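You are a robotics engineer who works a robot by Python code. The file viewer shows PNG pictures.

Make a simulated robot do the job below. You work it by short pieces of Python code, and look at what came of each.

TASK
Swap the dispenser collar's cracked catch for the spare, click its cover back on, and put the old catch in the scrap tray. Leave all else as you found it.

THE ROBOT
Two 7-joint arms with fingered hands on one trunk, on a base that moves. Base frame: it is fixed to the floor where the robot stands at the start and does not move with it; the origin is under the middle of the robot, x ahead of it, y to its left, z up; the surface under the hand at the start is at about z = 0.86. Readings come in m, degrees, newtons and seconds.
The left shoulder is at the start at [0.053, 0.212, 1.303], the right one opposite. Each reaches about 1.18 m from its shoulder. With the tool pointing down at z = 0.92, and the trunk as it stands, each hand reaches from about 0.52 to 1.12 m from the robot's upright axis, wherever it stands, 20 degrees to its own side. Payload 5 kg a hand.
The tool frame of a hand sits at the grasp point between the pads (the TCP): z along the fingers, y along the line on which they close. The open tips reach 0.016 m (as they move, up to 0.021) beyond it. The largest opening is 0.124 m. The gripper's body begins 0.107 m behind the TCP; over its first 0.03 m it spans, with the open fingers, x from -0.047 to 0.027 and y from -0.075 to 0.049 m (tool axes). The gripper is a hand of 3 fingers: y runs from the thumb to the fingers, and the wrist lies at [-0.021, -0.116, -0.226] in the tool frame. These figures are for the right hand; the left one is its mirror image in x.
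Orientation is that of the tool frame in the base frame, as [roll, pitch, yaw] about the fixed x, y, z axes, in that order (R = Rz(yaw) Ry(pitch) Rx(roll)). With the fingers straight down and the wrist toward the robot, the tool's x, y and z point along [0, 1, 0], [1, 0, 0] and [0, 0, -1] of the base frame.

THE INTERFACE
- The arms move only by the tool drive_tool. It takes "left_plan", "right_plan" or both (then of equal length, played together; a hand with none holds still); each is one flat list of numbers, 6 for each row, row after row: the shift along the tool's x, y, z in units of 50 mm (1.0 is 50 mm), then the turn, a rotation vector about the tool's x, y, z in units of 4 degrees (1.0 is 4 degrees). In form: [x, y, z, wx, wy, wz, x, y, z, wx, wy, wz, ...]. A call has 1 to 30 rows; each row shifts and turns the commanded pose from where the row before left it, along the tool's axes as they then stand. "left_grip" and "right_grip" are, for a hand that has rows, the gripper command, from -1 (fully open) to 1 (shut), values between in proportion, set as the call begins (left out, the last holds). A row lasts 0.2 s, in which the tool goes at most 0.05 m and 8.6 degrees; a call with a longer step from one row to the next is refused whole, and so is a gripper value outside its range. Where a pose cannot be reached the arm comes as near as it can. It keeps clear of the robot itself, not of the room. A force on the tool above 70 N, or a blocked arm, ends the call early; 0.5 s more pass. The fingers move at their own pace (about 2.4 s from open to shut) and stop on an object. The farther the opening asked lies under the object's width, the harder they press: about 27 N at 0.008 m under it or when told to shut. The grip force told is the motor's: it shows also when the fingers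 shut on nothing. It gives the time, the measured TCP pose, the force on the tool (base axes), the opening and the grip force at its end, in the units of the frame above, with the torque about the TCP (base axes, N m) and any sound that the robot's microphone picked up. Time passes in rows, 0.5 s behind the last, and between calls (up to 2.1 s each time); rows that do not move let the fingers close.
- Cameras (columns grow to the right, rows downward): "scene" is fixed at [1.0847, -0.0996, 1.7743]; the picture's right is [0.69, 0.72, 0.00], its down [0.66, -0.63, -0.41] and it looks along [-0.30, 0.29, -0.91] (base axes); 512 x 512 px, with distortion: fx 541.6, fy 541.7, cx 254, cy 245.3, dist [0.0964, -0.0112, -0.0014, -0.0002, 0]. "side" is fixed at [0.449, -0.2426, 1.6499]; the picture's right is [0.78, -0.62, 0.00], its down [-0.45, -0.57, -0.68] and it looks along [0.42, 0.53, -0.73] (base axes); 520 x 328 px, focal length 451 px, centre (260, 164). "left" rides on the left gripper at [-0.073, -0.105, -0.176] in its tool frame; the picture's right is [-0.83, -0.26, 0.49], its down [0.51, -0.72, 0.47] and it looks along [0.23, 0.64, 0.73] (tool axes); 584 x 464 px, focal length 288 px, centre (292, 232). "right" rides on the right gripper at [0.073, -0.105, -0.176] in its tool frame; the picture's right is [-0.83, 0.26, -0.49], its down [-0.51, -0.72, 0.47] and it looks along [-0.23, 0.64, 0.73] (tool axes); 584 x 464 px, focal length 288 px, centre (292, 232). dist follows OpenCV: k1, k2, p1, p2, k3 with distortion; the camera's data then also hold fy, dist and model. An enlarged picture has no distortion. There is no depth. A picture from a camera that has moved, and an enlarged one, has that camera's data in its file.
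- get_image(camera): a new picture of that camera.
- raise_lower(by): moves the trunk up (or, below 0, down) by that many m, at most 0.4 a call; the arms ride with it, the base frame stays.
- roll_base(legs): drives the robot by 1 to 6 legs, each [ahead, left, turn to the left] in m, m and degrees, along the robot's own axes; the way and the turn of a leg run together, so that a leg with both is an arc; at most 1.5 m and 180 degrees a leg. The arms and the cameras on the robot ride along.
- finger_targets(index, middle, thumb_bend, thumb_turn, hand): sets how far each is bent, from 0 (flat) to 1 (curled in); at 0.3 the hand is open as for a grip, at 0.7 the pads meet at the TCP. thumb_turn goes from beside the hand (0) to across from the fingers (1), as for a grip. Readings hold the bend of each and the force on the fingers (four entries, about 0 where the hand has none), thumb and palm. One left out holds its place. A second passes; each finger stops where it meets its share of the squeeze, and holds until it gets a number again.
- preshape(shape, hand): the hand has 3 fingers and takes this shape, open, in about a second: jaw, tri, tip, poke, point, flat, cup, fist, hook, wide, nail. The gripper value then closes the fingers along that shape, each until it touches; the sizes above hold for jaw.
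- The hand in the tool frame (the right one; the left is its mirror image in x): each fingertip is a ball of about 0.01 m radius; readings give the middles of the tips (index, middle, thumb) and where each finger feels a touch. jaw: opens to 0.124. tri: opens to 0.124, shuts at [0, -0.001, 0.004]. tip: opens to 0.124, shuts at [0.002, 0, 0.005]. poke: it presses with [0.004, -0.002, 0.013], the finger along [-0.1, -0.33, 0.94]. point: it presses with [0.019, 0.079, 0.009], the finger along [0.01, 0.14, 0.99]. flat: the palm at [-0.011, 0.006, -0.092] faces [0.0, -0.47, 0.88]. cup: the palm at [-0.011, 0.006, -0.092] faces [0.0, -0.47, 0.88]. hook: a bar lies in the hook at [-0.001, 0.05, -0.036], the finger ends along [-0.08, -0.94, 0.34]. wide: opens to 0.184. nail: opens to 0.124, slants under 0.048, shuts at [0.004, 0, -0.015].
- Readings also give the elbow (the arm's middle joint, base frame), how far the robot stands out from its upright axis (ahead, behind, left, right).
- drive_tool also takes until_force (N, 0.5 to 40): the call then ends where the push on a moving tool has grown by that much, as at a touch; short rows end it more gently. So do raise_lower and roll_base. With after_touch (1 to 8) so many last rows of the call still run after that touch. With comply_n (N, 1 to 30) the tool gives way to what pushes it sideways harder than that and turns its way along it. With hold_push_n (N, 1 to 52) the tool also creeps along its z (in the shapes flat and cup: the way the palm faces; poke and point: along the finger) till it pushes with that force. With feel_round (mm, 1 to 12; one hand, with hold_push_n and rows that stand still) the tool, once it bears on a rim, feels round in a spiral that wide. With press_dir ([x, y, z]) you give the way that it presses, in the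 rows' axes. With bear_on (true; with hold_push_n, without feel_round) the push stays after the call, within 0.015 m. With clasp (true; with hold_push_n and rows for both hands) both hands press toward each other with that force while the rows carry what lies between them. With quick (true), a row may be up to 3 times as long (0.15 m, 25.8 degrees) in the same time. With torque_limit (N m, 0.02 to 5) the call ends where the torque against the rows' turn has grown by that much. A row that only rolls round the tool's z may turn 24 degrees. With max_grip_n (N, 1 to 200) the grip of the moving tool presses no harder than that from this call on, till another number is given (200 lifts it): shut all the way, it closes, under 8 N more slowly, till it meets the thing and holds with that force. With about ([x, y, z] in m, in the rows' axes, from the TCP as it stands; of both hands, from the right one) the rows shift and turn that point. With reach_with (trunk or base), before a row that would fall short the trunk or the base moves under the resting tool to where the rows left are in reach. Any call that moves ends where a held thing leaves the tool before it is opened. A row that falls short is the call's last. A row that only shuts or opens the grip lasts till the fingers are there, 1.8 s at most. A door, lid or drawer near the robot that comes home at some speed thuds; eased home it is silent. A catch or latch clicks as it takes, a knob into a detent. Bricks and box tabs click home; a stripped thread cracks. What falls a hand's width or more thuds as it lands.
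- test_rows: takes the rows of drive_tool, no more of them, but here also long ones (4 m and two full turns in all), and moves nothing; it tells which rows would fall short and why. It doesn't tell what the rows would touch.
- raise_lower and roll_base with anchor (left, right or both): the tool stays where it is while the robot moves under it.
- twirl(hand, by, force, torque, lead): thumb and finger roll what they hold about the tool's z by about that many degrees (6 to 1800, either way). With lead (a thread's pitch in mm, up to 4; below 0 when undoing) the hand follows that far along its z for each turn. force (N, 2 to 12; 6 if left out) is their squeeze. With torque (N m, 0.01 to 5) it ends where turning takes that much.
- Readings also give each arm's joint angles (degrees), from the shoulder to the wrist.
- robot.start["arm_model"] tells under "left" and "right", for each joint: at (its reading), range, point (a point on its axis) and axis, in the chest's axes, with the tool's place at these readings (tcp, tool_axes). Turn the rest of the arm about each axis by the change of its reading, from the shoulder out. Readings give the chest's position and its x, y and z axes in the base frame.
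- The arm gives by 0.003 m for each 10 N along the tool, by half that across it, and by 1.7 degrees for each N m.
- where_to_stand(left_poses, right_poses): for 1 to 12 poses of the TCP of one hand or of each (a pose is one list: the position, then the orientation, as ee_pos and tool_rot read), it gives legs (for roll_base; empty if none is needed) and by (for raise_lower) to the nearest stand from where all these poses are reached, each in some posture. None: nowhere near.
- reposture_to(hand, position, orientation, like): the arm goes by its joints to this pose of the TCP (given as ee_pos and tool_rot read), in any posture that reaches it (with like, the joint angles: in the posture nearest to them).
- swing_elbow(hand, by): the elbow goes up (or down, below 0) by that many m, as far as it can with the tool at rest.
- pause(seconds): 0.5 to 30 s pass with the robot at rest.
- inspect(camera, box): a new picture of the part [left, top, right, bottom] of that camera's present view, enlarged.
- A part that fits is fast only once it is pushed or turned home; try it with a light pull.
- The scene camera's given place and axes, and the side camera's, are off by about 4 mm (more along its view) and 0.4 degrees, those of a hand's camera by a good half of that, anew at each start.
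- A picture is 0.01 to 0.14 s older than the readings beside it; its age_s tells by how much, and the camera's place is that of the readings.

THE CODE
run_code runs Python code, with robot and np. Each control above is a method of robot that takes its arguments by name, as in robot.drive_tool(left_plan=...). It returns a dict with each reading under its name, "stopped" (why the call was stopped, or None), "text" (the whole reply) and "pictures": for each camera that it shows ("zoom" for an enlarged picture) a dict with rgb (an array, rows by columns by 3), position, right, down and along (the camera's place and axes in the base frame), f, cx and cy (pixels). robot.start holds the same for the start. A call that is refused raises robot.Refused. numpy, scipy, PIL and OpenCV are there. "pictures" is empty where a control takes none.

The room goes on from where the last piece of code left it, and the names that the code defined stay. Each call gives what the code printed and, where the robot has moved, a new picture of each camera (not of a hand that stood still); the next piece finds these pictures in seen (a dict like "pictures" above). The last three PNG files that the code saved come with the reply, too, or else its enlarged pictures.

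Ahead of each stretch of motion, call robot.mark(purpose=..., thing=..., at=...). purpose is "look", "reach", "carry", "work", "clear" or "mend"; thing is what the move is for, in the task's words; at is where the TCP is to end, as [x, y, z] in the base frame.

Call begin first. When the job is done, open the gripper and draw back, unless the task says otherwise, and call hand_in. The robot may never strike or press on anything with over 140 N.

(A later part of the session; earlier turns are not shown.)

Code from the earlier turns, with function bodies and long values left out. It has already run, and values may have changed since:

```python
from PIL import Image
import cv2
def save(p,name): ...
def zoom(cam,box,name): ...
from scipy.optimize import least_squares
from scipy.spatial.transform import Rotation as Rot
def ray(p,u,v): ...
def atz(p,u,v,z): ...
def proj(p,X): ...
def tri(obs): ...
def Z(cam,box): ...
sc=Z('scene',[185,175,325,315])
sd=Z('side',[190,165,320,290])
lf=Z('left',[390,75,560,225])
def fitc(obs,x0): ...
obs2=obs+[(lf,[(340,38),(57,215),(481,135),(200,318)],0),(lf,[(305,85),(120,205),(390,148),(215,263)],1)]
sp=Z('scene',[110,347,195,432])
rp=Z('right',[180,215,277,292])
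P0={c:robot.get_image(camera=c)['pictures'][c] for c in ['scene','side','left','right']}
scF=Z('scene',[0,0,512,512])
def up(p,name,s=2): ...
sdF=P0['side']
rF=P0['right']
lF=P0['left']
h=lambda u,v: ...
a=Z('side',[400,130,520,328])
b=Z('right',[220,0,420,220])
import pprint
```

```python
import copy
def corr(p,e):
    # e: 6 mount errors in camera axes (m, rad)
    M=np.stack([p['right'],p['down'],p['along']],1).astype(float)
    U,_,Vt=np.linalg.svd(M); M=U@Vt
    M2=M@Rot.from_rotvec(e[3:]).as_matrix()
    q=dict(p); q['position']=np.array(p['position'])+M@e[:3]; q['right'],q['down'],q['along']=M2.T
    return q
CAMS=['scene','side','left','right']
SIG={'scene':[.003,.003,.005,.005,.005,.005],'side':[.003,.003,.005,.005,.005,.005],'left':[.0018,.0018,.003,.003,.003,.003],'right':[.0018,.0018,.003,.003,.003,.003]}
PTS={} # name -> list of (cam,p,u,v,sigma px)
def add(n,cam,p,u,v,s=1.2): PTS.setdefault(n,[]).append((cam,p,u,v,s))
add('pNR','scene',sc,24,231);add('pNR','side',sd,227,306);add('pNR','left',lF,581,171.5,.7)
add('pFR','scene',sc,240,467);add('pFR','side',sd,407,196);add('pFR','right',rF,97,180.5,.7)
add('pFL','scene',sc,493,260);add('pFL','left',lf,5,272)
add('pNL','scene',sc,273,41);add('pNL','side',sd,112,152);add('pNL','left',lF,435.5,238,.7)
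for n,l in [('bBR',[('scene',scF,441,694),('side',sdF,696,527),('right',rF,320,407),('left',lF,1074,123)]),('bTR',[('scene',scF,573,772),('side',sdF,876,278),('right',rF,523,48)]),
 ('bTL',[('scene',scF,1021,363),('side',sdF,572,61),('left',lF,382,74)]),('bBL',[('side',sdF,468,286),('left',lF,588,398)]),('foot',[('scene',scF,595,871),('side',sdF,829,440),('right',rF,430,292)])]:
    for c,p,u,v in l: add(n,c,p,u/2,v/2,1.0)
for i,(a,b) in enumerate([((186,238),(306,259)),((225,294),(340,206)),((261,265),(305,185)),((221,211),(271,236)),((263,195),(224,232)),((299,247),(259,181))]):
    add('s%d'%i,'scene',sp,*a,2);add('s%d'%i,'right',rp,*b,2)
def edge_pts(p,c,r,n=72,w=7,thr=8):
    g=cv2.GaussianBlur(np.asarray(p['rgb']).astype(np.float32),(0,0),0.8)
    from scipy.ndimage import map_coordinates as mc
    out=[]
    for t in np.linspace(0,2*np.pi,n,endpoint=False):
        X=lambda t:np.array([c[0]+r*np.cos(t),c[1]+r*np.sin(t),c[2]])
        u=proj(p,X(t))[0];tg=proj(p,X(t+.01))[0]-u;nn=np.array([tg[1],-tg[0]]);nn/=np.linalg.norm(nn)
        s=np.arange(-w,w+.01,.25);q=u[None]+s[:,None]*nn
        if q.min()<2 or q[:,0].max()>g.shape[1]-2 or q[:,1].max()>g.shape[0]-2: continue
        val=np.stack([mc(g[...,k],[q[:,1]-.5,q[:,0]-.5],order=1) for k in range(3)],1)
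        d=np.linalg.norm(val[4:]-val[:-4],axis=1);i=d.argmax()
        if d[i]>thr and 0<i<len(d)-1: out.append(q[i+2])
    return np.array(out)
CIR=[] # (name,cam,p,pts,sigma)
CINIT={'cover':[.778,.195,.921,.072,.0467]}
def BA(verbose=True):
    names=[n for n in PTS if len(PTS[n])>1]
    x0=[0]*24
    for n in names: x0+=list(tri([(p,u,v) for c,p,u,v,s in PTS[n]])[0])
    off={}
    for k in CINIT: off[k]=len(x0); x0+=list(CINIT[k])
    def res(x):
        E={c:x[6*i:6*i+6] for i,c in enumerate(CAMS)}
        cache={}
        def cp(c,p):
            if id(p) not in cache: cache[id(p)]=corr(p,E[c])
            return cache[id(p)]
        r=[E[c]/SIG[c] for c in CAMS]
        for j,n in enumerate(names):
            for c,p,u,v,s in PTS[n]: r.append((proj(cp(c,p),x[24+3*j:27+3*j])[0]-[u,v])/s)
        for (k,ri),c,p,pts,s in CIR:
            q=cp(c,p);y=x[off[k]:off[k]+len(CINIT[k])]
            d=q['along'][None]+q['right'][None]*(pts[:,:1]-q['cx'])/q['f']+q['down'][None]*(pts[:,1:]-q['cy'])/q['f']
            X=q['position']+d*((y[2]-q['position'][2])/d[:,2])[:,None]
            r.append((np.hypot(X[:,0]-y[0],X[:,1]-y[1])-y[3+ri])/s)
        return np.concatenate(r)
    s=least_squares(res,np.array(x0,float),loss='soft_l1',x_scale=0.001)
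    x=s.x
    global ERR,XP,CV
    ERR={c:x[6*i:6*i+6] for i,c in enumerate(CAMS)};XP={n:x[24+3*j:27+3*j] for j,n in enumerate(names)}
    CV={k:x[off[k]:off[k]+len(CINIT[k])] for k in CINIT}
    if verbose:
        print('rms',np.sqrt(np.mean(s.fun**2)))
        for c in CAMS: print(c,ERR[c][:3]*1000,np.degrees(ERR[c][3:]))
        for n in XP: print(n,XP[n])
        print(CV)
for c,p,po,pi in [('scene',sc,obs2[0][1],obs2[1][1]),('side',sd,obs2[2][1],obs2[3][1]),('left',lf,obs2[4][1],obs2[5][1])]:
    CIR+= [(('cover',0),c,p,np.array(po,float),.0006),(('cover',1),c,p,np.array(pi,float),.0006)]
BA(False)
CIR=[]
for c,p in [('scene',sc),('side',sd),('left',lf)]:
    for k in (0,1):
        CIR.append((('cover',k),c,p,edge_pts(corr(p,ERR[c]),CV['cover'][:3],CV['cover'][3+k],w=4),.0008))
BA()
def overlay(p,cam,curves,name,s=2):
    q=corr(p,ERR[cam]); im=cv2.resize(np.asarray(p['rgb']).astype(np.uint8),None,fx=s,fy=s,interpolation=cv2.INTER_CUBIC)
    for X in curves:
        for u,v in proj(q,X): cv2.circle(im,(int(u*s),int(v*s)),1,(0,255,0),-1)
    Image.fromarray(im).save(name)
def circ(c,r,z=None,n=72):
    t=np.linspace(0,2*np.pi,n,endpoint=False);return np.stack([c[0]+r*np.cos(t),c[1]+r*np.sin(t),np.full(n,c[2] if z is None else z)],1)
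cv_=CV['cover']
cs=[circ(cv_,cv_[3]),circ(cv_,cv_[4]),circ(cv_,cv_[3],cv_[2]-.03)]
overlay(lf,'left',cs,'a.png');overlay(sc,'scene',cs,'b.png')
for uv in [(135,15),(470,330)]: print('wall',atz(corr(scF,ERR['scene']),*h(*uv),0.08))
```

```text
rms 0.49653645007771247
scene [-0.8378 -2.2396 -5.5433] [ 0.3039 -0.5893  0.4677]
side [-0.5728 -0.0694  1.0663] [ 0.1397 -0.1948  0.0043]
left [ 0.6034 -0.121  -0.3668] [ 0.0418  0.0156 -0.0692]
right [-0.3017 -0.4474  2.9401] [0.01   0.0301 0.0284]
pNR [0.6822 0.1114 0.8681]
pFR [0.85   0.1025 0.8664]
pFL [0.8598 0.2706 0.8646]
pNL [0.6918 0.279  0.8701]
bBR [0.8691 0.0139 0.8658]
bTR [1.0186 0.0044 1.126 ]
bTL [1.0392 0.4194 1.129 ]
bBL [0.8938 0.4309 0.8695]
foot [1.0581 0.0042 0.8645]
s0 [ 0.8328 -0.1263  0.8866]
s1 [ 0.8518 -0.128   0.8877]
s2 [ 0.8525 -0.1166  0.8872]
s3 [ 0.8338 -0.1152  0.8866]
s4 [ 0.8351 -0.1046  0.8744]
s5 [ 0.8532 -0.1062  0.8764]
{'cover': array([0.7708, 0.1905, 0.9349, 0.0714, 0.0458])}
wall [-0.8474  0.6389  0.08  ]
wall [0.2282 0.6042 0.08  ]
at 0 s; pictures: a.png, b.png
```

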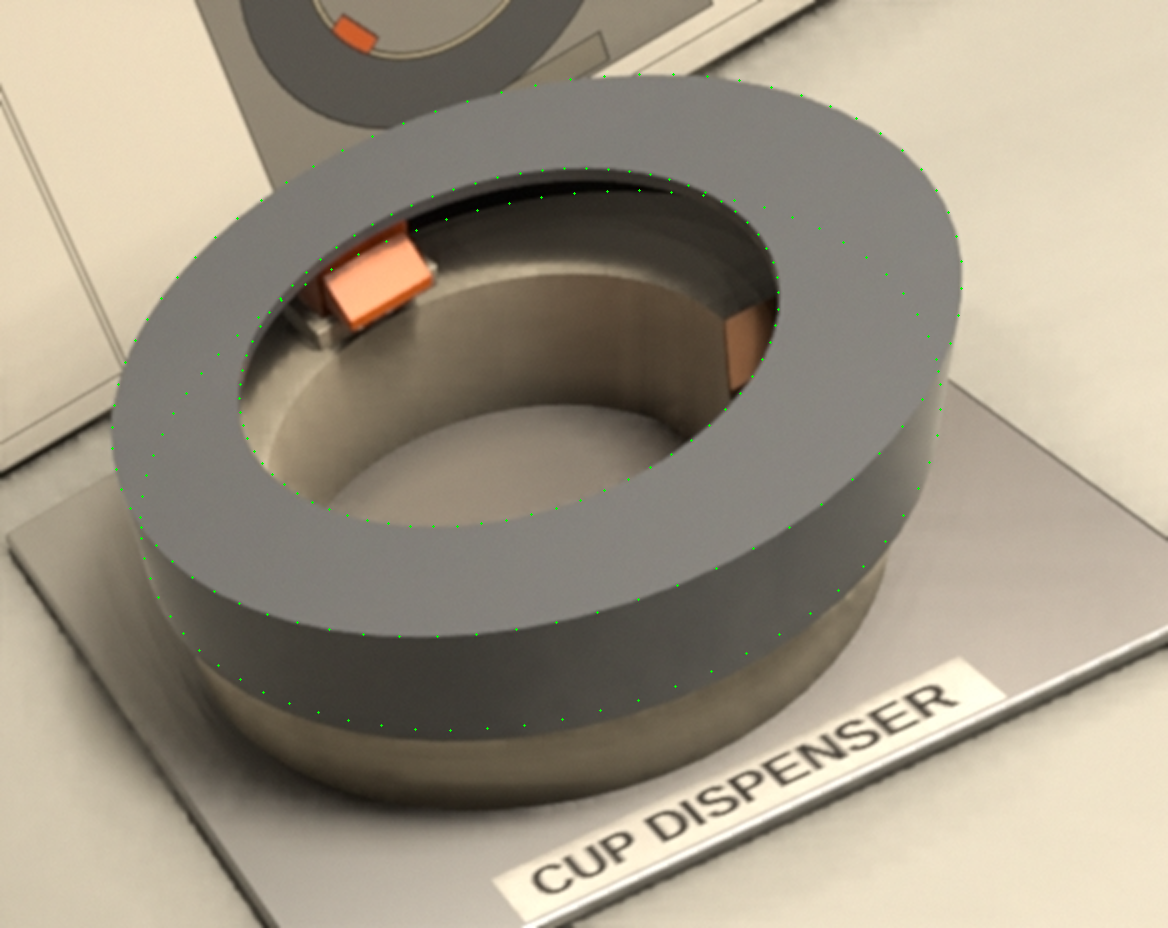

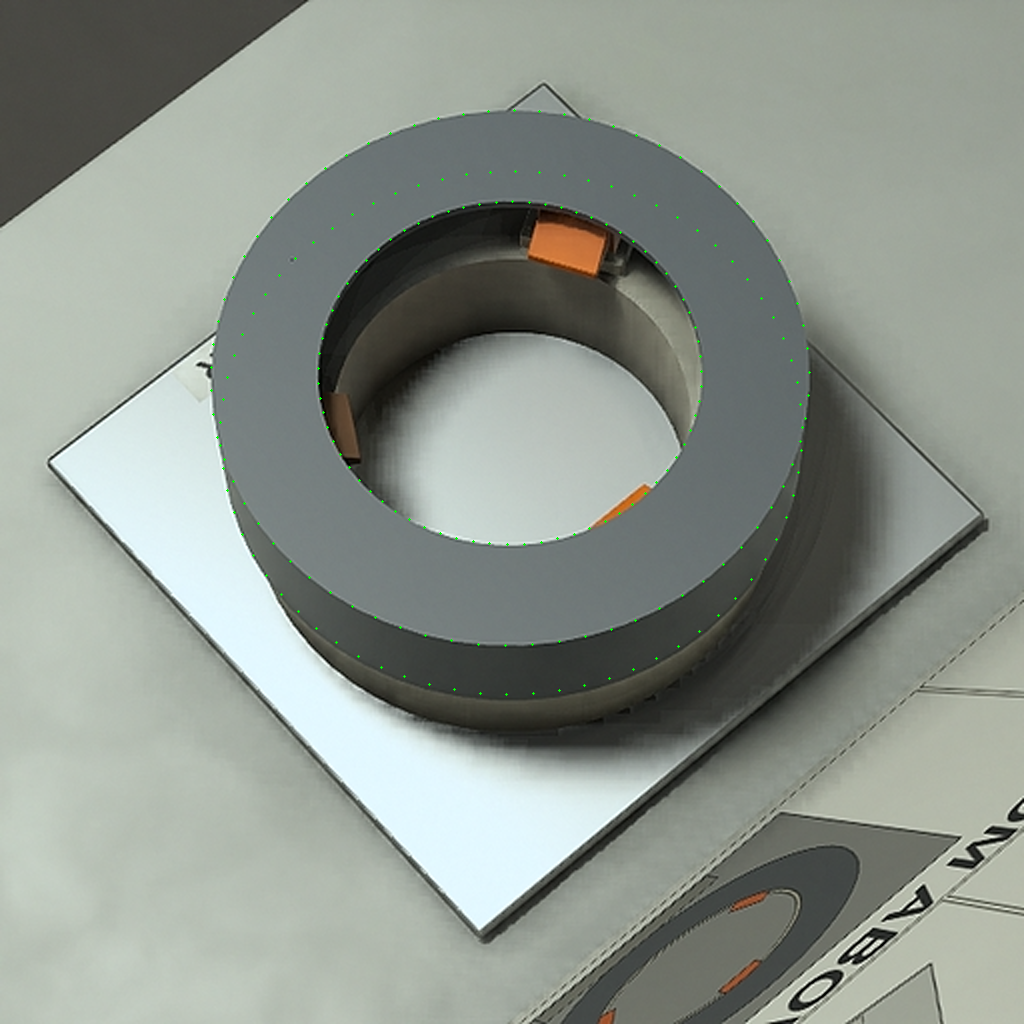

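```python
import inspect as _i
LEVEL=[['pNR','pFR','pFL','pNL'],['bTR','bTL'],['s0','s1','s2','s3'],['s4','s5']]
def BA(verbose=True):
    names=[n for n in PTS if len(PTS[n])>1]
    x0=[0]*24
    for n in names: x0+=list(tri([(p,u,v) for c,p,u,v,s in PTS[n]])[0])
    off={}
    for k in CINIT: off[k]=len(x0); x0+=list(CINIT[k])
    def res(x):
        E={c:x[6*i:6*i+6] for i,c in enumerate(CAMS)}
        cache={}
        def cp(c,p):
            if id(p) not in cache: cache[id(p)]=corr(p,E[c])
            return cache[id(p)]
        r=[E[c]/SIG[c] for c in CAMS]
        X={n:x[24+3*j:27+3*j] for j,n in enumerate(names)}
        for n in names:
            for c,p,u,v,s in PTS[n]: r.append((proj(cp(c,p),X[n])[0]-[u,v])/s)
        for L in LEVEL:
            z=np.array([X[n][2] for n in L if n in X]); r.append((z-z.mean())/.0004)
        for (k,ri),c,p,pts,s in CIR:
            q=cp(c,p);y=x[off[k]:off[k]+len(CINIT[k])]
            d=q['along'][None]+q['right'][None]*(pts[:,:1]-q['cx'])/q['f']+q['down'][None]*(pts[:,1:]-q['cy'])/q['f']
            Y=q['position']+d*((y[2]-q['position'][2])/d[:,2])[:,None]
            r.append((np.hypot(Y[:,0]-y[0],Y[:,1]-y[1])-y[3+ri])/s)
        return np.concatenate(r)
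    s=least_squares(res,np.array(x0,float),loss='soft_l1',x_scale='jac',max_nfev=200)
    x=s.x
    global ERR,XP,CV
    ERR={c:x[6*i:6*i+6] for i,c in enumerate(CAMS)};XP={n:x[24+3*j:27+3*j] for j,n in enumerate(names)}
    CV={k:x[off[k]:off[k]+len(CINIT[k])] for k in CINIT}
    if verbose:
        print('rms',np.sqrt(np.mean(s.fun**2)),s.status)
        for c in CAMS: print(c,ERR[c][:3]*1000,np.degrees(ERR[c][3:]))
        for n in XP: print(n,XP[n])
        print(CV)
BA()
from scipy.spatial.transform import Slerp
from scipy.interpolate import PchipInterpolator
ST=dict(robot.start)
def upd(r):
    for k,v in r.items():
        if k not in('pictures',): ST[k]=v
    return r
def RPY(a): return Rot.from_euler('xyz',a,degrees=True)
def DOWN(yaw): return RPY([180,0,yaw])
def pose(hd): return np.array(ST[hd+'_ee_pos'],float),RPY(ST[hd+'_tool_rot'])
def poses(start,wps,n=None,v=0.04,w=7.0):
    P=[start[0]]+[np.array(p,float) for p,_ in wps];Rs=[start[1]]+[r for _,r in wps]
    d=[max(np.linalg.norm(P[i+1]-P[i])/v,np.degrees((Rs[i].inv()*Rs[i+1]).magnitude())/w,1e-3) for i in range(len(P)-1)]
    s=np.r_[0,np.cumsum(d)]
    if n is None: n=int(np.ceil(s[-1]*1.0))+2
    sp_=np.ones(n); 
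    if n>=4: sp_[0]=sp_[-1]=.45
    if n>=7: sp_[1]=sp_[-2]=.85
    t=np.cumsum(sp_)/sp_.sum()*s[-1]; t[-1]=s[-1]
    pp=PchipInterpolator(s,np.array(P))(t) if len(P)>2 else np.array([P[0]+(P[1]-P[0])*x/s[-1] for x in t])
    rr=Slerp(s,Rot.concatenate(Rs))(np.clip(t,0,s[-1]))
    return [(pp[i],rr[i]) for i in range(n)]
def torows(start,ps):
    p,R=start;out=[]
    for q,Q in ps:
        out+=list(R.inv().apply(q-p)/.05)+list(np.degrees((R.inv()*Q).as_rotvec())/4);p,R=q,Q
    return [float(x) for x in out]
def plan(hd,wps,**k):
    s=pose(hd);return torows(s,poses(s,wps,**k))
def show(r,hd):
    print('t',r['t'],'stopped',r['stopped'])
    for k in ['ee_pos','tool_rot','wrist_force','ft_torque','width','grip_force','finger forces','fingertips','joint angles','elbow']: print(' ',hd,k,r.get(hd+'_'+k))
    for l in r['text'].split('\n'):
        if not l.startswith(('left_','right_','t:','chest','stands','trunk','robot x')): print('  |',l)
C=CV['cover'][:3]
pl=plan('left',[([C[0]-.03,C[1]+.04,1.04],DOWN(68)),([C[0],C[1],1.0],DOWN(62)),([C[0],C[1],.915],DOWN(62))])
print(robot.test_rows(left_plan=pl)['text'])
```

```text
rms 0.533864733908553 2
scene [-1.5663 -2.9491 -5.0377] [ 0.2431 -0.5415  0.4305]
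side [-0.178  -0.5562  1.1781] [ 0.0878 -0.2281 -0.1075]
left [0.777  0.2279 0.3428] [ 0.0781  0.0326 -0.0439]
right [-0.064  -0.6968  2.3318] [0.0264 0.0434 0.0306]
pNR [0.6823 0.1113 0.8667]
pFR [0.8503 0.1024 0.8666]
pFL [0.86   0.2701 0.8663]
pNL [0.6915 0.2798 0.8668]
bBR [0.8694 0.0139 0.8655]
bTR [1.0182 0.0042 1.1277]
bTL [1.0391 0.4197 1.1279]
bBL [0.8931 0.4305 0.8698]
foot [1.0583 0.0042 0.8649]
s0 [ 0.8332 -0.1263  0.8871]
s1 [ 0.8522 -0.128   0.8873]
s2 [ 0.8529 -0.1166  0.8872]
s3 [ 0.8341 -0.1152  0.8871]
s4 [ 0.8354 -0.1045  0.8755]
s5 [ 0.8537 -0.1062  0.8757]
{'cover': array([0.7709, 0.1904, 0.9343, 0.0714, 0.0458])}
every row is in reach
left fingertips at the last pose, as now bent (base frame): [[0.829, 0.149, 0.911], [0.841, 0.171, 0.91], [0.707, 0.224, 0.913]]
at 0 s; pictures: scene, side
```

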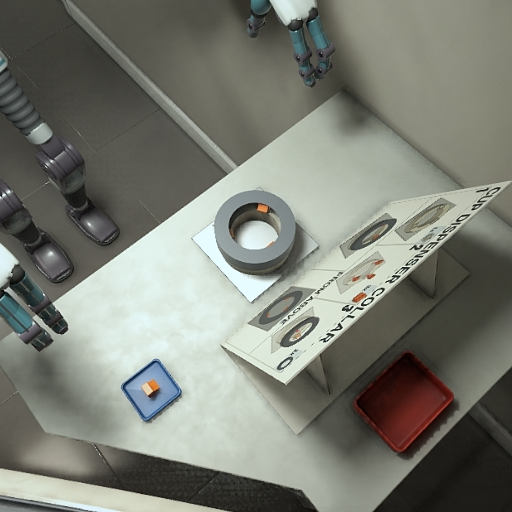

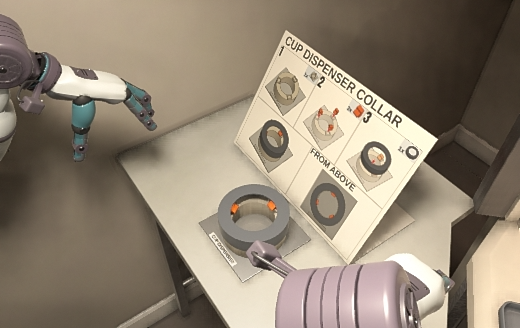

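```python
robot.mark(purpose='reach',thing="dispenser collar's cover",at=[float(C[0]),float(C[1]),0.914])
r=upd(robot.preshape(shape='wide',hand='left'))
pl=plan('left',[([C[0]-.035,C[1]+.05,1.02],DOWN(68)),([C[0],C[1],.975],DOWN(62))])
r=upd(robot.drive_tool(left_plan=pl,left_grip=-1)); show(r,'left')
l1=Z('left',[150,190,470,450]); 
overlay(l1,'left',[circ(CV['cover'],CV['cover'][3]),circ(CV['cover'],CV['cover'][4])],'a.png')
```

```text
t 3.5 stopped None
  left ee_pos [0.7727, 0.1902, 0.9747]
  left tool_rot [-179.8, -0.1, 61.9]
  left wrist_force [1.0, -0.1, -0.2]
  left ft_torque [-0.01, -0.01, -0.01]
  left width 0.1834
  left grip_force 0.1
  left finger forces [0.0, 0.0, 0.0, 0.1, 0.1, 0.0]
  left fingertips [[-0.0089, 0.1006, -0.0189], [0.0163, 0.102, -0.0183], [0.0, -0.1035, -0.0205]]
  left joint angles [56.3, 26.5, -18.9, 101.8, 40.9, -88.1, -0.9]
  left elbow [0.3334, 0.4138, 0.9685]
  | left joints allow a turn about the tool's z of: [180.0, -130.0]
at 4 s; pictures: scene, left, side, a.png
```

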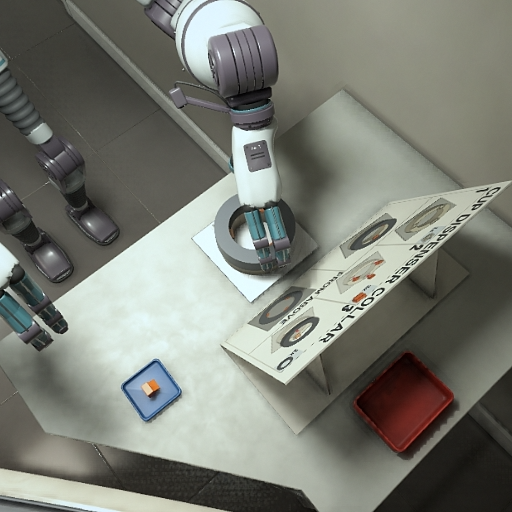

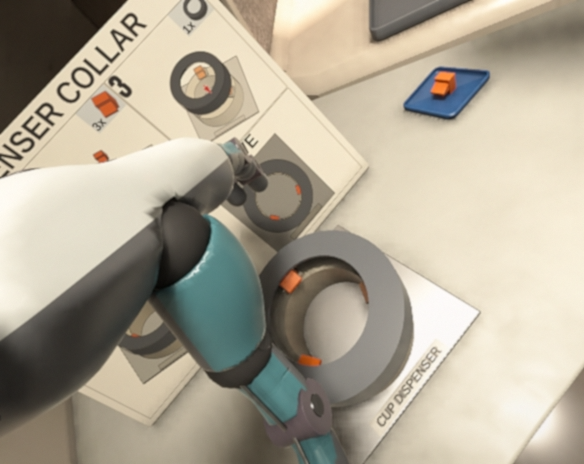

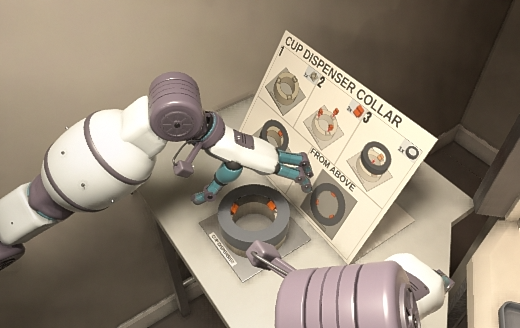

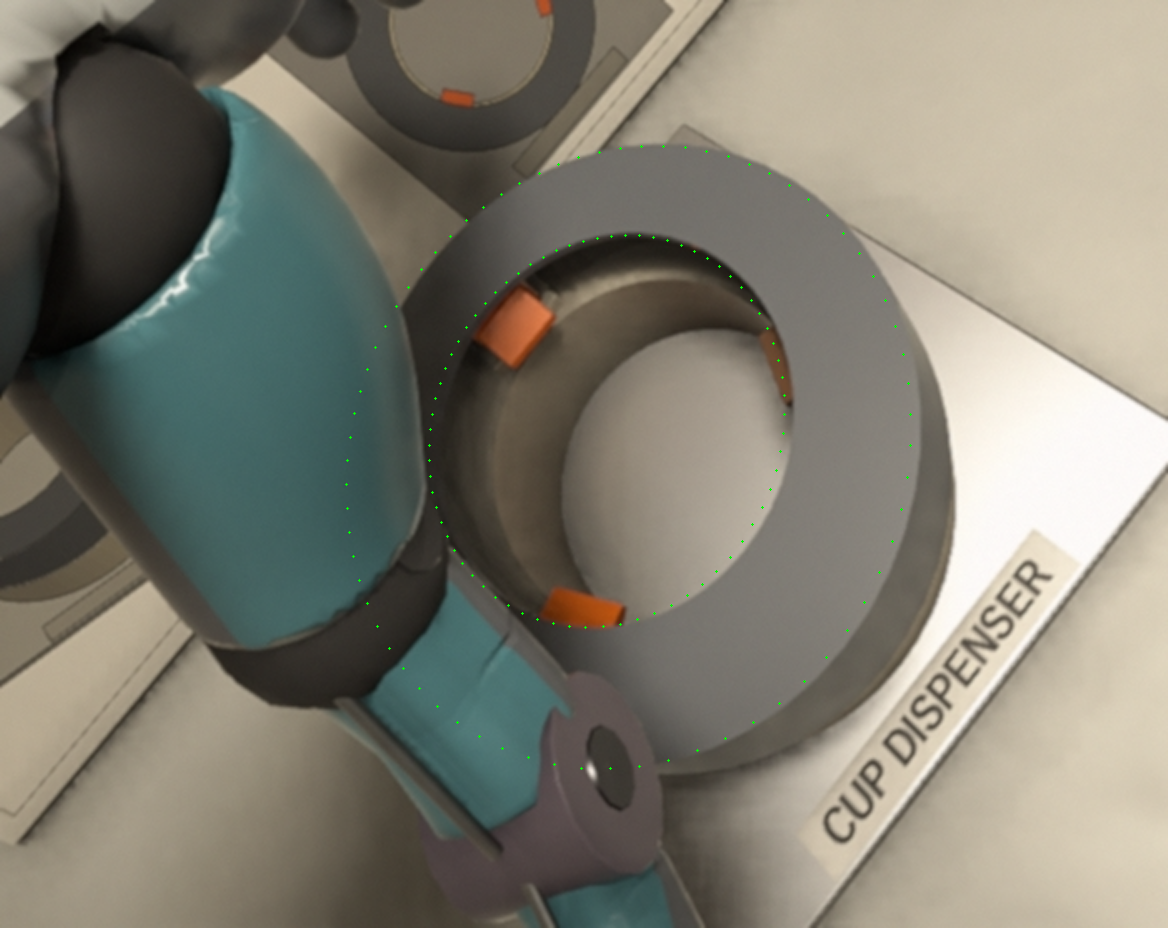

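```python
lF1=seen['left']
l1s=Z('left',[398,50,495,127]); save(l1s,'a.png')
l1c=Z('left',[330,140,500,340]); save(l1c,'b.png')
q=corr(l1,ERR['left'])
def keep(pts,f): return np.array([p for p in pts if f(*p)])
for k in (0,1):
    e=edge_pts(q,CV['cover'][:3]+[-.001,-.001,0],CV['cover'][3+k],w=5)
    e=keep(e,lambda u,v:(u>225 and v<290) or u>345)
    CIR.append((('cover',k),'left',l1,e,.0005))
BA()
for n in ['s0','s1','s2','s3','s4','s5']: print(n,proj(corr(l1s,ERR['left']),XP[n]))
for n in ['pNR','pFR','bBR']: print(n,proj(corr(l1c,ERR['left']),XP[n]))
overlay(l1,'left',[circ(CV['cover'],CV['cover'][3]),circ(CV['cover'],CV['cover'][4])],'c.png')
```

```text
rms 0.7014904377622179 2
scene [-2.2682 -4.1202 -4.6876] [ 0.3028 -0.5724  0.4528]
side [-1.118  -0.2894 -0.2763] [ 0.0745 -0.3177 -0.0867]
left [-0.1831  2.4685 -0.8508] [0.1539 0.1335 0.0397]
right [-0.5583 -0.0815  1.0365] [-0.0109 -0.0034 -0.0011]
pNR [0.6797 0.1121 0.8669]
pFR [0.8478 0.103  0.8668]
pFL [0.8575 0.2708 0.8665]
pNL [0.6889 0.2808 0.867 ]
bBR [0.8669 0.0144 0.866 ]
bTR [1.016  0.0047 1.1279]
bTL [1.0369 0.4202 1.1281]
bBL [0.8899 0.4306 0.8711]
foot [1.0558 0.0048 0.8653]
s0 [ 0.8309 -0.1257  0.888 ]
s1 [ 0.8499 -0.1274  0.8882]
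s2 [ 0.8506 -0.116   0.8881]
s3 [ 0.8318 -0.1146  0.888 ]
s4 [ 0.8331 -0.1039  0.8764]
s5 [ 0.8513 -0.1056  0.8767]
{'cover': array([0.7684, 0.1912, 0.9346, 0.0715, 0.0458])}
s0 [[329.6842 143.3435]]
s1 [[242.6361 134.0499]]
s2 [[209.2772 174.443 ]]
s3 [[294.2425 183.951 ]]
s4 [[265.1515 270.2162]]
s5 [[185.5879 256.5916]]
pNR [[441.481  398.2719]]
pFR [[111.7908 198.894 ]]
bBR [[180.9099  62.2314]]
at 4 s; pictures: a.png, b.png, c.png
```

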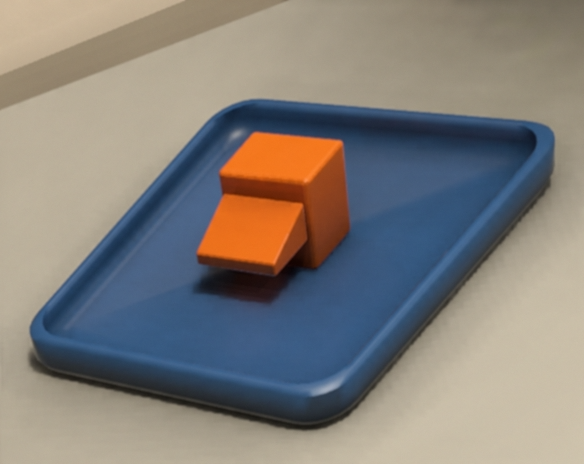

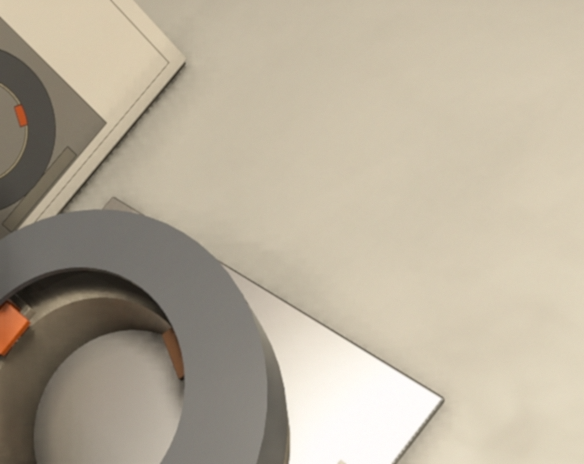

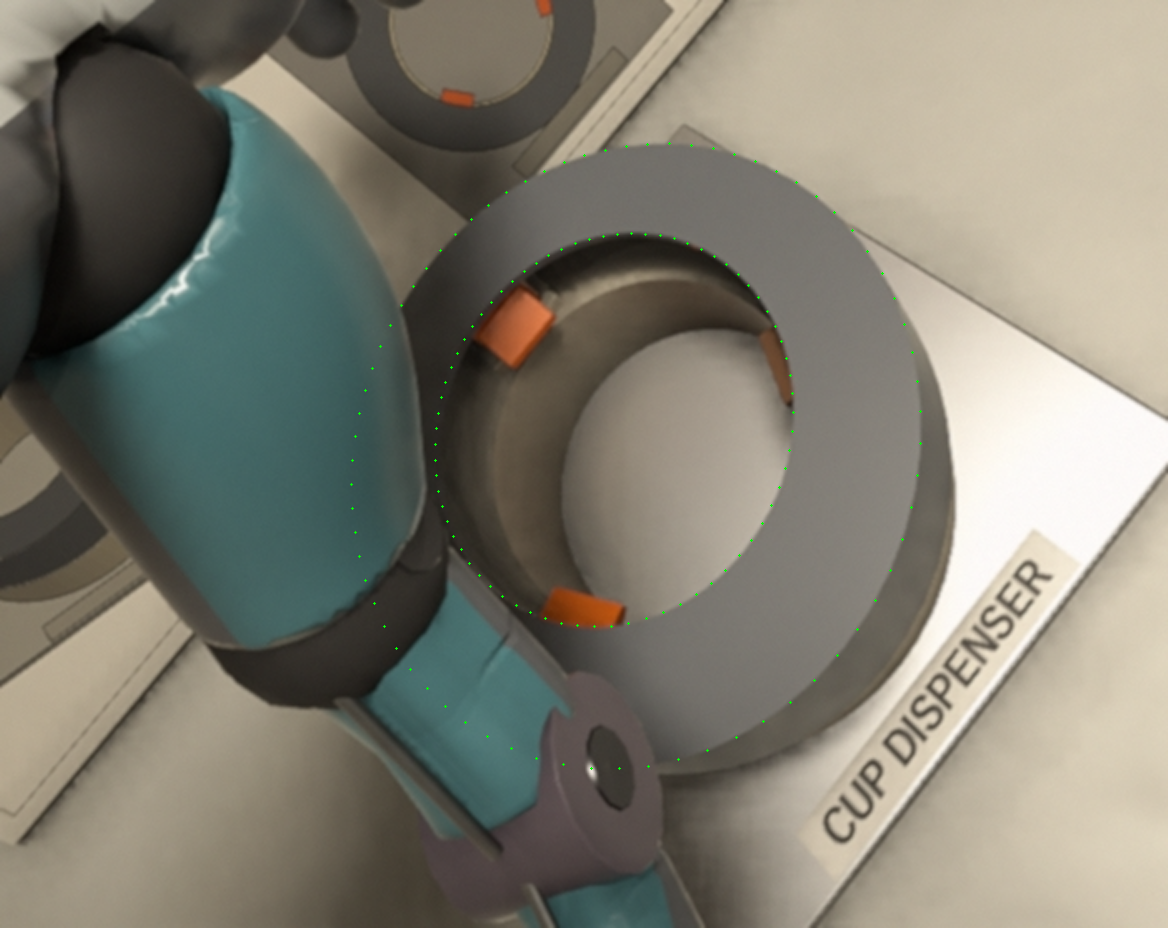

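```python
for n,uv in [('s0',(343,140)),('s1',(254,132)),('s2',(220,177)),('s3',(304,183)),('s4',(275,265)),('s5',(197,255))]: add(n,'left',l1s,*uv,3)
for n,uv in [('pNR',(444,399)),('pFR',(114,197)),('bBR',(186,62))]: add(n,'left',l1c,*uv,1.5)
BA()
C=np.array([.769,.191,.9345])
G=C-DOWN(62).apply([.0015,0,0]); G[2]=.912
r=upd(robot.drive_tool(left_plan=plan('left',[(G,DOWN(62))],n=5))); 
r=upd(robot.drive_tool(left_plan=[0]*6,left_grip=1)); show(r,'left')
```

```text
rms 0.7106024538065217 2
scene [-1.778  -5.4504 -5.5533] [ 0.2474 -0.5666  0.7064]
side [-2.0752 -0.5971 -0.3426] [ 0.0835 -0.2795  0.0283]
left [-0.5147  3.2686 -0.904 ] [ 0.138   0.0735 -0.0188]
right [-0.938   0.5317  0.3234] [-0.0657 -0.02    0.0396]
pNR [0.6792 0.113  0.8669]
pFR [0.8475 0.1032 0.8668]
pFL [0.8581 0.2713 0.8665]
pNL [0.6891 0.2818 0.8669]
bBR [0.8659 0.0144 0.865 ]
bTR [1.0157 0.0049 1.1274]
bTL [1.0383 0.4213 1.1276]
bBL [0.8909 0.4322 0.8699]
foot [1.0554 0.0047 0.8645]
s0 [ 0.8294 -0.1257  0.8877]
s1 [ 0.8486 -0.1274  0.8878]
s2 [ 0.8493 -0.1158  0.8876]
s3 [ 0.8307 -0.1144  0.8876]
s4 [ 0.8319 -0.1038  0.8764]
s5 [ 0.85   -0.1055  0.8765]
{'cover': array([0.7685, 0.1921, 0.9343, 0.0715, 0.0458])}
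t 8.0 stopped None
  left ee_pos [0.7657, 0.1887, 0.9112]
  left tool_rot [179.7, 0.0, 61.8]
  left wrist_force [1.3, -1.5, 1.4]
  left ft_torque [-0.1, -0.02, -0.05]
  left width 0.1464
  left grip_force 27.0
  left finger forces [17.4, 8.0, 0.1, 0.1, 22.3, 0.0]
  left fingertips [[-0.0092, 0.081, -0.0036], [0.0158, 0.0801, -0.0009], [0.0, -0.0746, -0.0008]]
  left joint angles [51.3, 26.0, -18.9, 100.5, 38.8, -82.3, -2.9]
  left elbow [0.3041, 0.4119, 0.9417]
  | left joints allow a turn about the tool's z of: [180.0, -130.0]
at 8 s; pictures: scene, left, side
```

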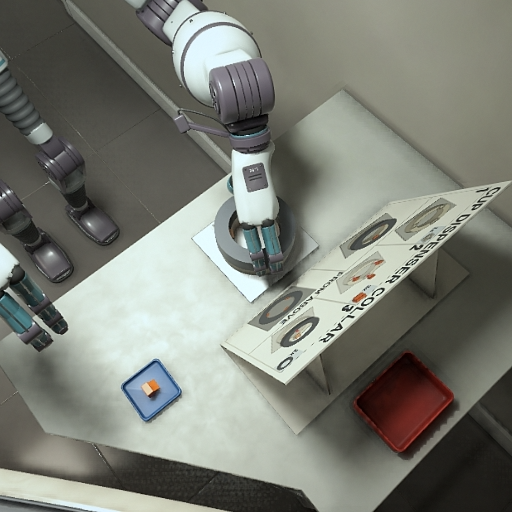

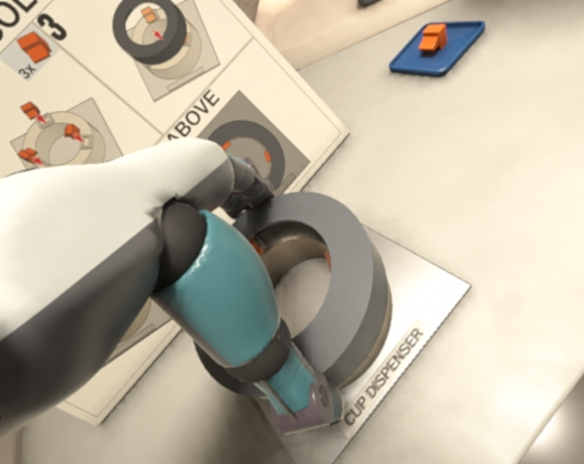

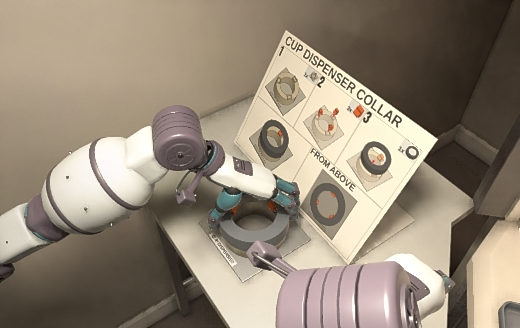

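```python
SEAT=pose('left'); 
ref_l=Z('left',[170,170,490,430]); ref_sd=Z('side',[190,165,320,290]); ref_sc=Z('scene',[185,175,325,315])
robot.mark(purpose='work',thing="dispenser collar's cover",at=[float(SEAT[0][0]),float(SEAT[0][1]),float(SEAT[0][2]+.016)])
r=upd(robot.drive_tool(left_plan=[0,0,-.04,0,0,0]*8,until_force=35)); show(r,'left')
a=Z('left',[170,170,490,430]); b=Z('side',[190,165,320,290])
save(ref_l,'a.png');save(a,'b.png');save(b,'c.png')
```

```text
t 10.0 stopped None
  left ee_pos [0.7662, 0.19, 0.9268]
  left tool_rot [-179.9, -0.1, 61.9]
  left wrist_force [0.6, 0.0, -0.5]
  left ft_torque [0.01, -0.02, 0.01]
  left width 0.1454
  left grip_force 27.3
  left finger forces [15.5, 9.5, 0.0, 0.0, 24.6, 0.0]
  left fingertips [[-0.0092, 0.081, -0.0036], [0.0158, 0.0801, -0.0009], [0.0, -0.0746, -0.0008]]
  left joint angles [52.4, 26.2, -18.9, 101.1, 39.2, -84.1, -2.3]
  left elbow [0.3111, 0.4127, 0.949]
  | left joints allow a turn about the tool's z of: [180.0, -130.0]
  | heard: pop
at 10 s; pictures: scene, left, side, a.png, b.png, c.png
```

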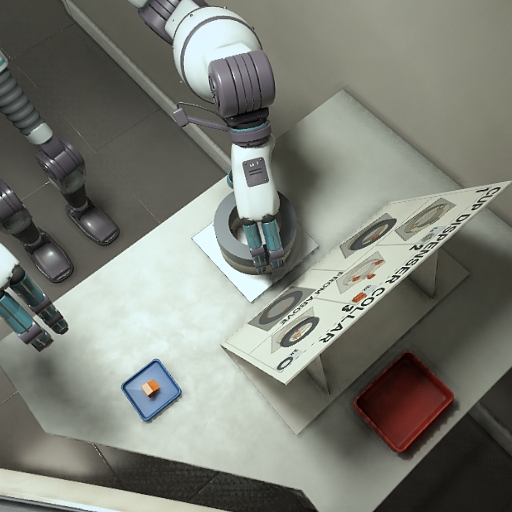

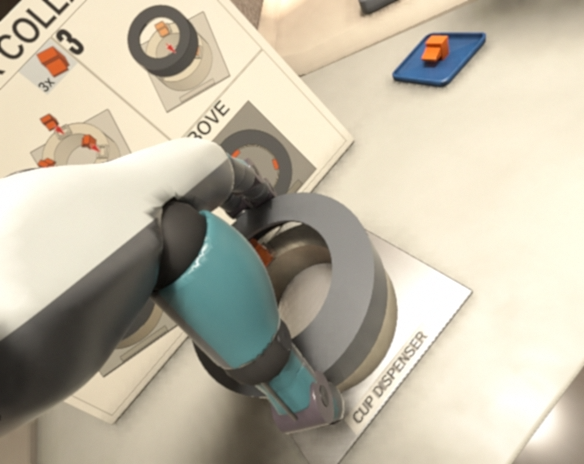

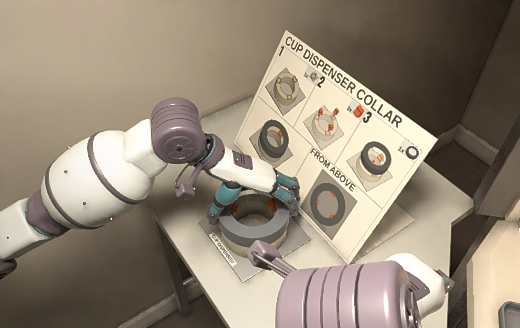

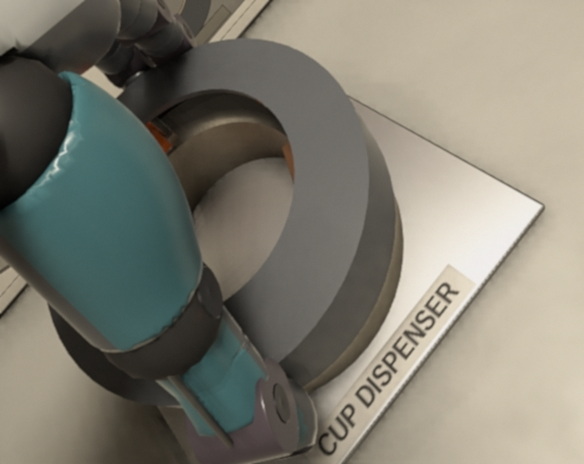

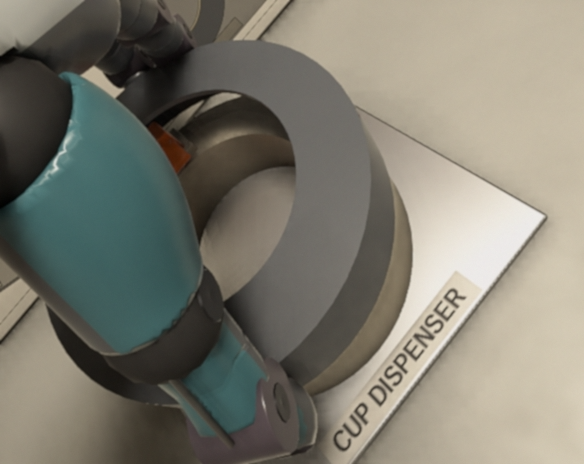

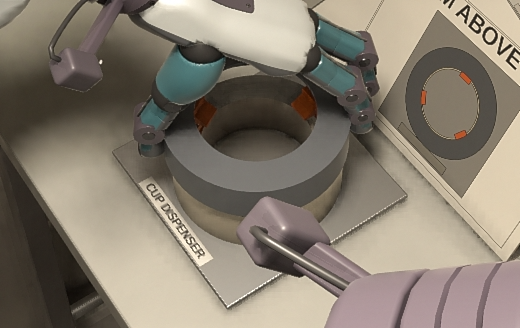

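```python
p0,R0=pose('left')
HOLD=(np.array([.72,.41,1.0]),DOWN(80))
robot.mark(purpose='carry',thing="dispenser collar's cover",at=[.72,.41,1.0])
s=pose('left')
ps=[(p0+[0,0,z],R0) for z in (.006,.018,.034)]
ps+=poses(ps[-1],[(p0+[-.002,.012,.06],R0),(np.array([.745,.29,1.0]),DOWN(70)),HOLD],v=.035)
r=upd(robot.drive_tool(left_plan=torows(s,ps))); show(r,'left')
sc2=Z('scene',[212,195,298,281]); sd2=Z('side',[210,190,297,245]); 
u=proj(corr(r['pictures']['left'],ERR['left']),[.769,.191,.915])[0]; print(u)
l2=Z('left',[int(u[0]-75),int(u[1]-60),min(584,int(u[0]+75)),int(u[1]+60)])
up(sc2,'a.png');up(sd2,'b.png');up(l2,'c.png')
```

```text
t 12.9 stopped None
  left ee_pos [0.7199, 0.4112, 0.9992]
  left tool_rot [179.9, 0.1, 80.2]
  left wrist_force [0.3, 0.3, -0.5]
  left ft_torque [0.03, 0.01, -0.01]
  left width 0.1455
  left grip_force 27.2
  left finger forces [15.7, 9.5, 0.1, 0.1, 24.4, 0.0]
  left fingertips [[-0.0093, 0.0798, -0.0036], [0.0154, 0.0809, 0.0], [0.0, -0.0746, -0.0008]]
  left joint angles [45.9, 39.6, -1.3, 106.3, 44.1, -89.1, 3.4]
  left elbow [0.2426, 0.5175, 0.9844]
  | left joints allow a turn about the tool's z of: [190.0, -60.0]
Traceback (most recent call last):
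  File "code16", line 10, in <module>
    u=proj(corr(r['pictures']['left'],ERR['left']),[.769,.191,.915])[0]; print(u)
                ~~~~~~~~~~~~~^^^^^^^^
KeyError: 'left'
at 13 s; pictures: scene, left, side, 050_zoom.png, 051_zoom.png
```

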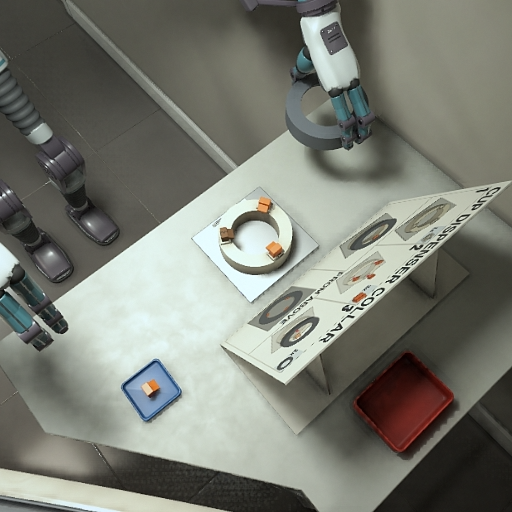

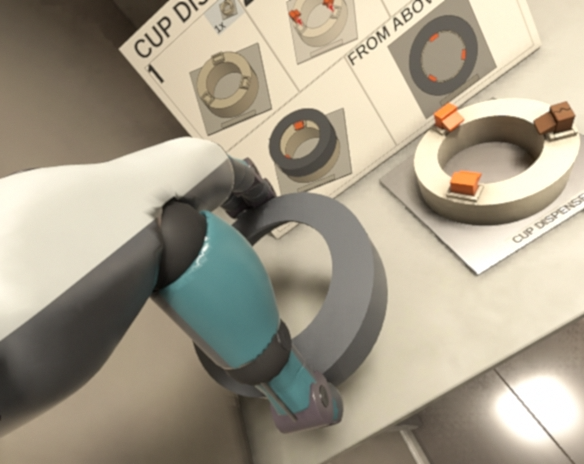

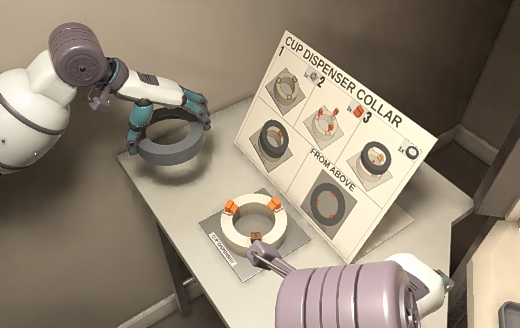

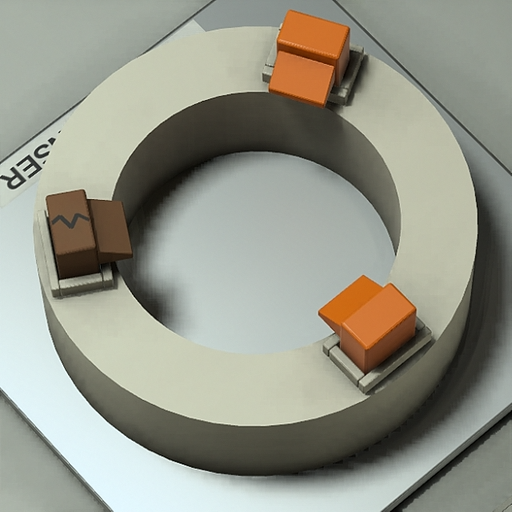

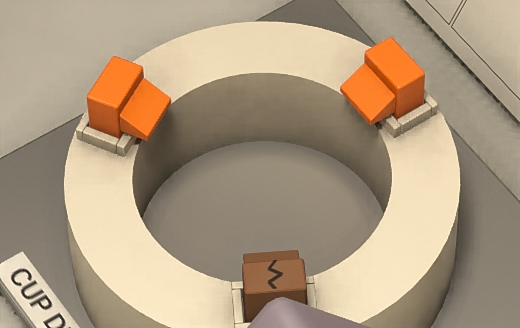

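```python
l2=Z('left',[487,80,584,157]); l2w=Z('left',[400,85,584,231])
def crop(p,box,name,s=4,grid=True):
    x0,y0,x1,y1=box
    im=cv2.resize(np.asarray(p['rgb']).astype(np.uint8)[y0:y1,x0:x1],None,fx=s,fy=s,interpolation=cv2.INTER_CUBIC)
    Image.fromarray(im).save(name)
crop(sc2,(20,160,180,320),'a.png',6)
crop(l2,(260,100,584,400),'b.png',3)
crop(sd2,(200,228,360,328),'c.png',6)
```

```text
at 13 s; pictures: a.png, b.png, c.png
```

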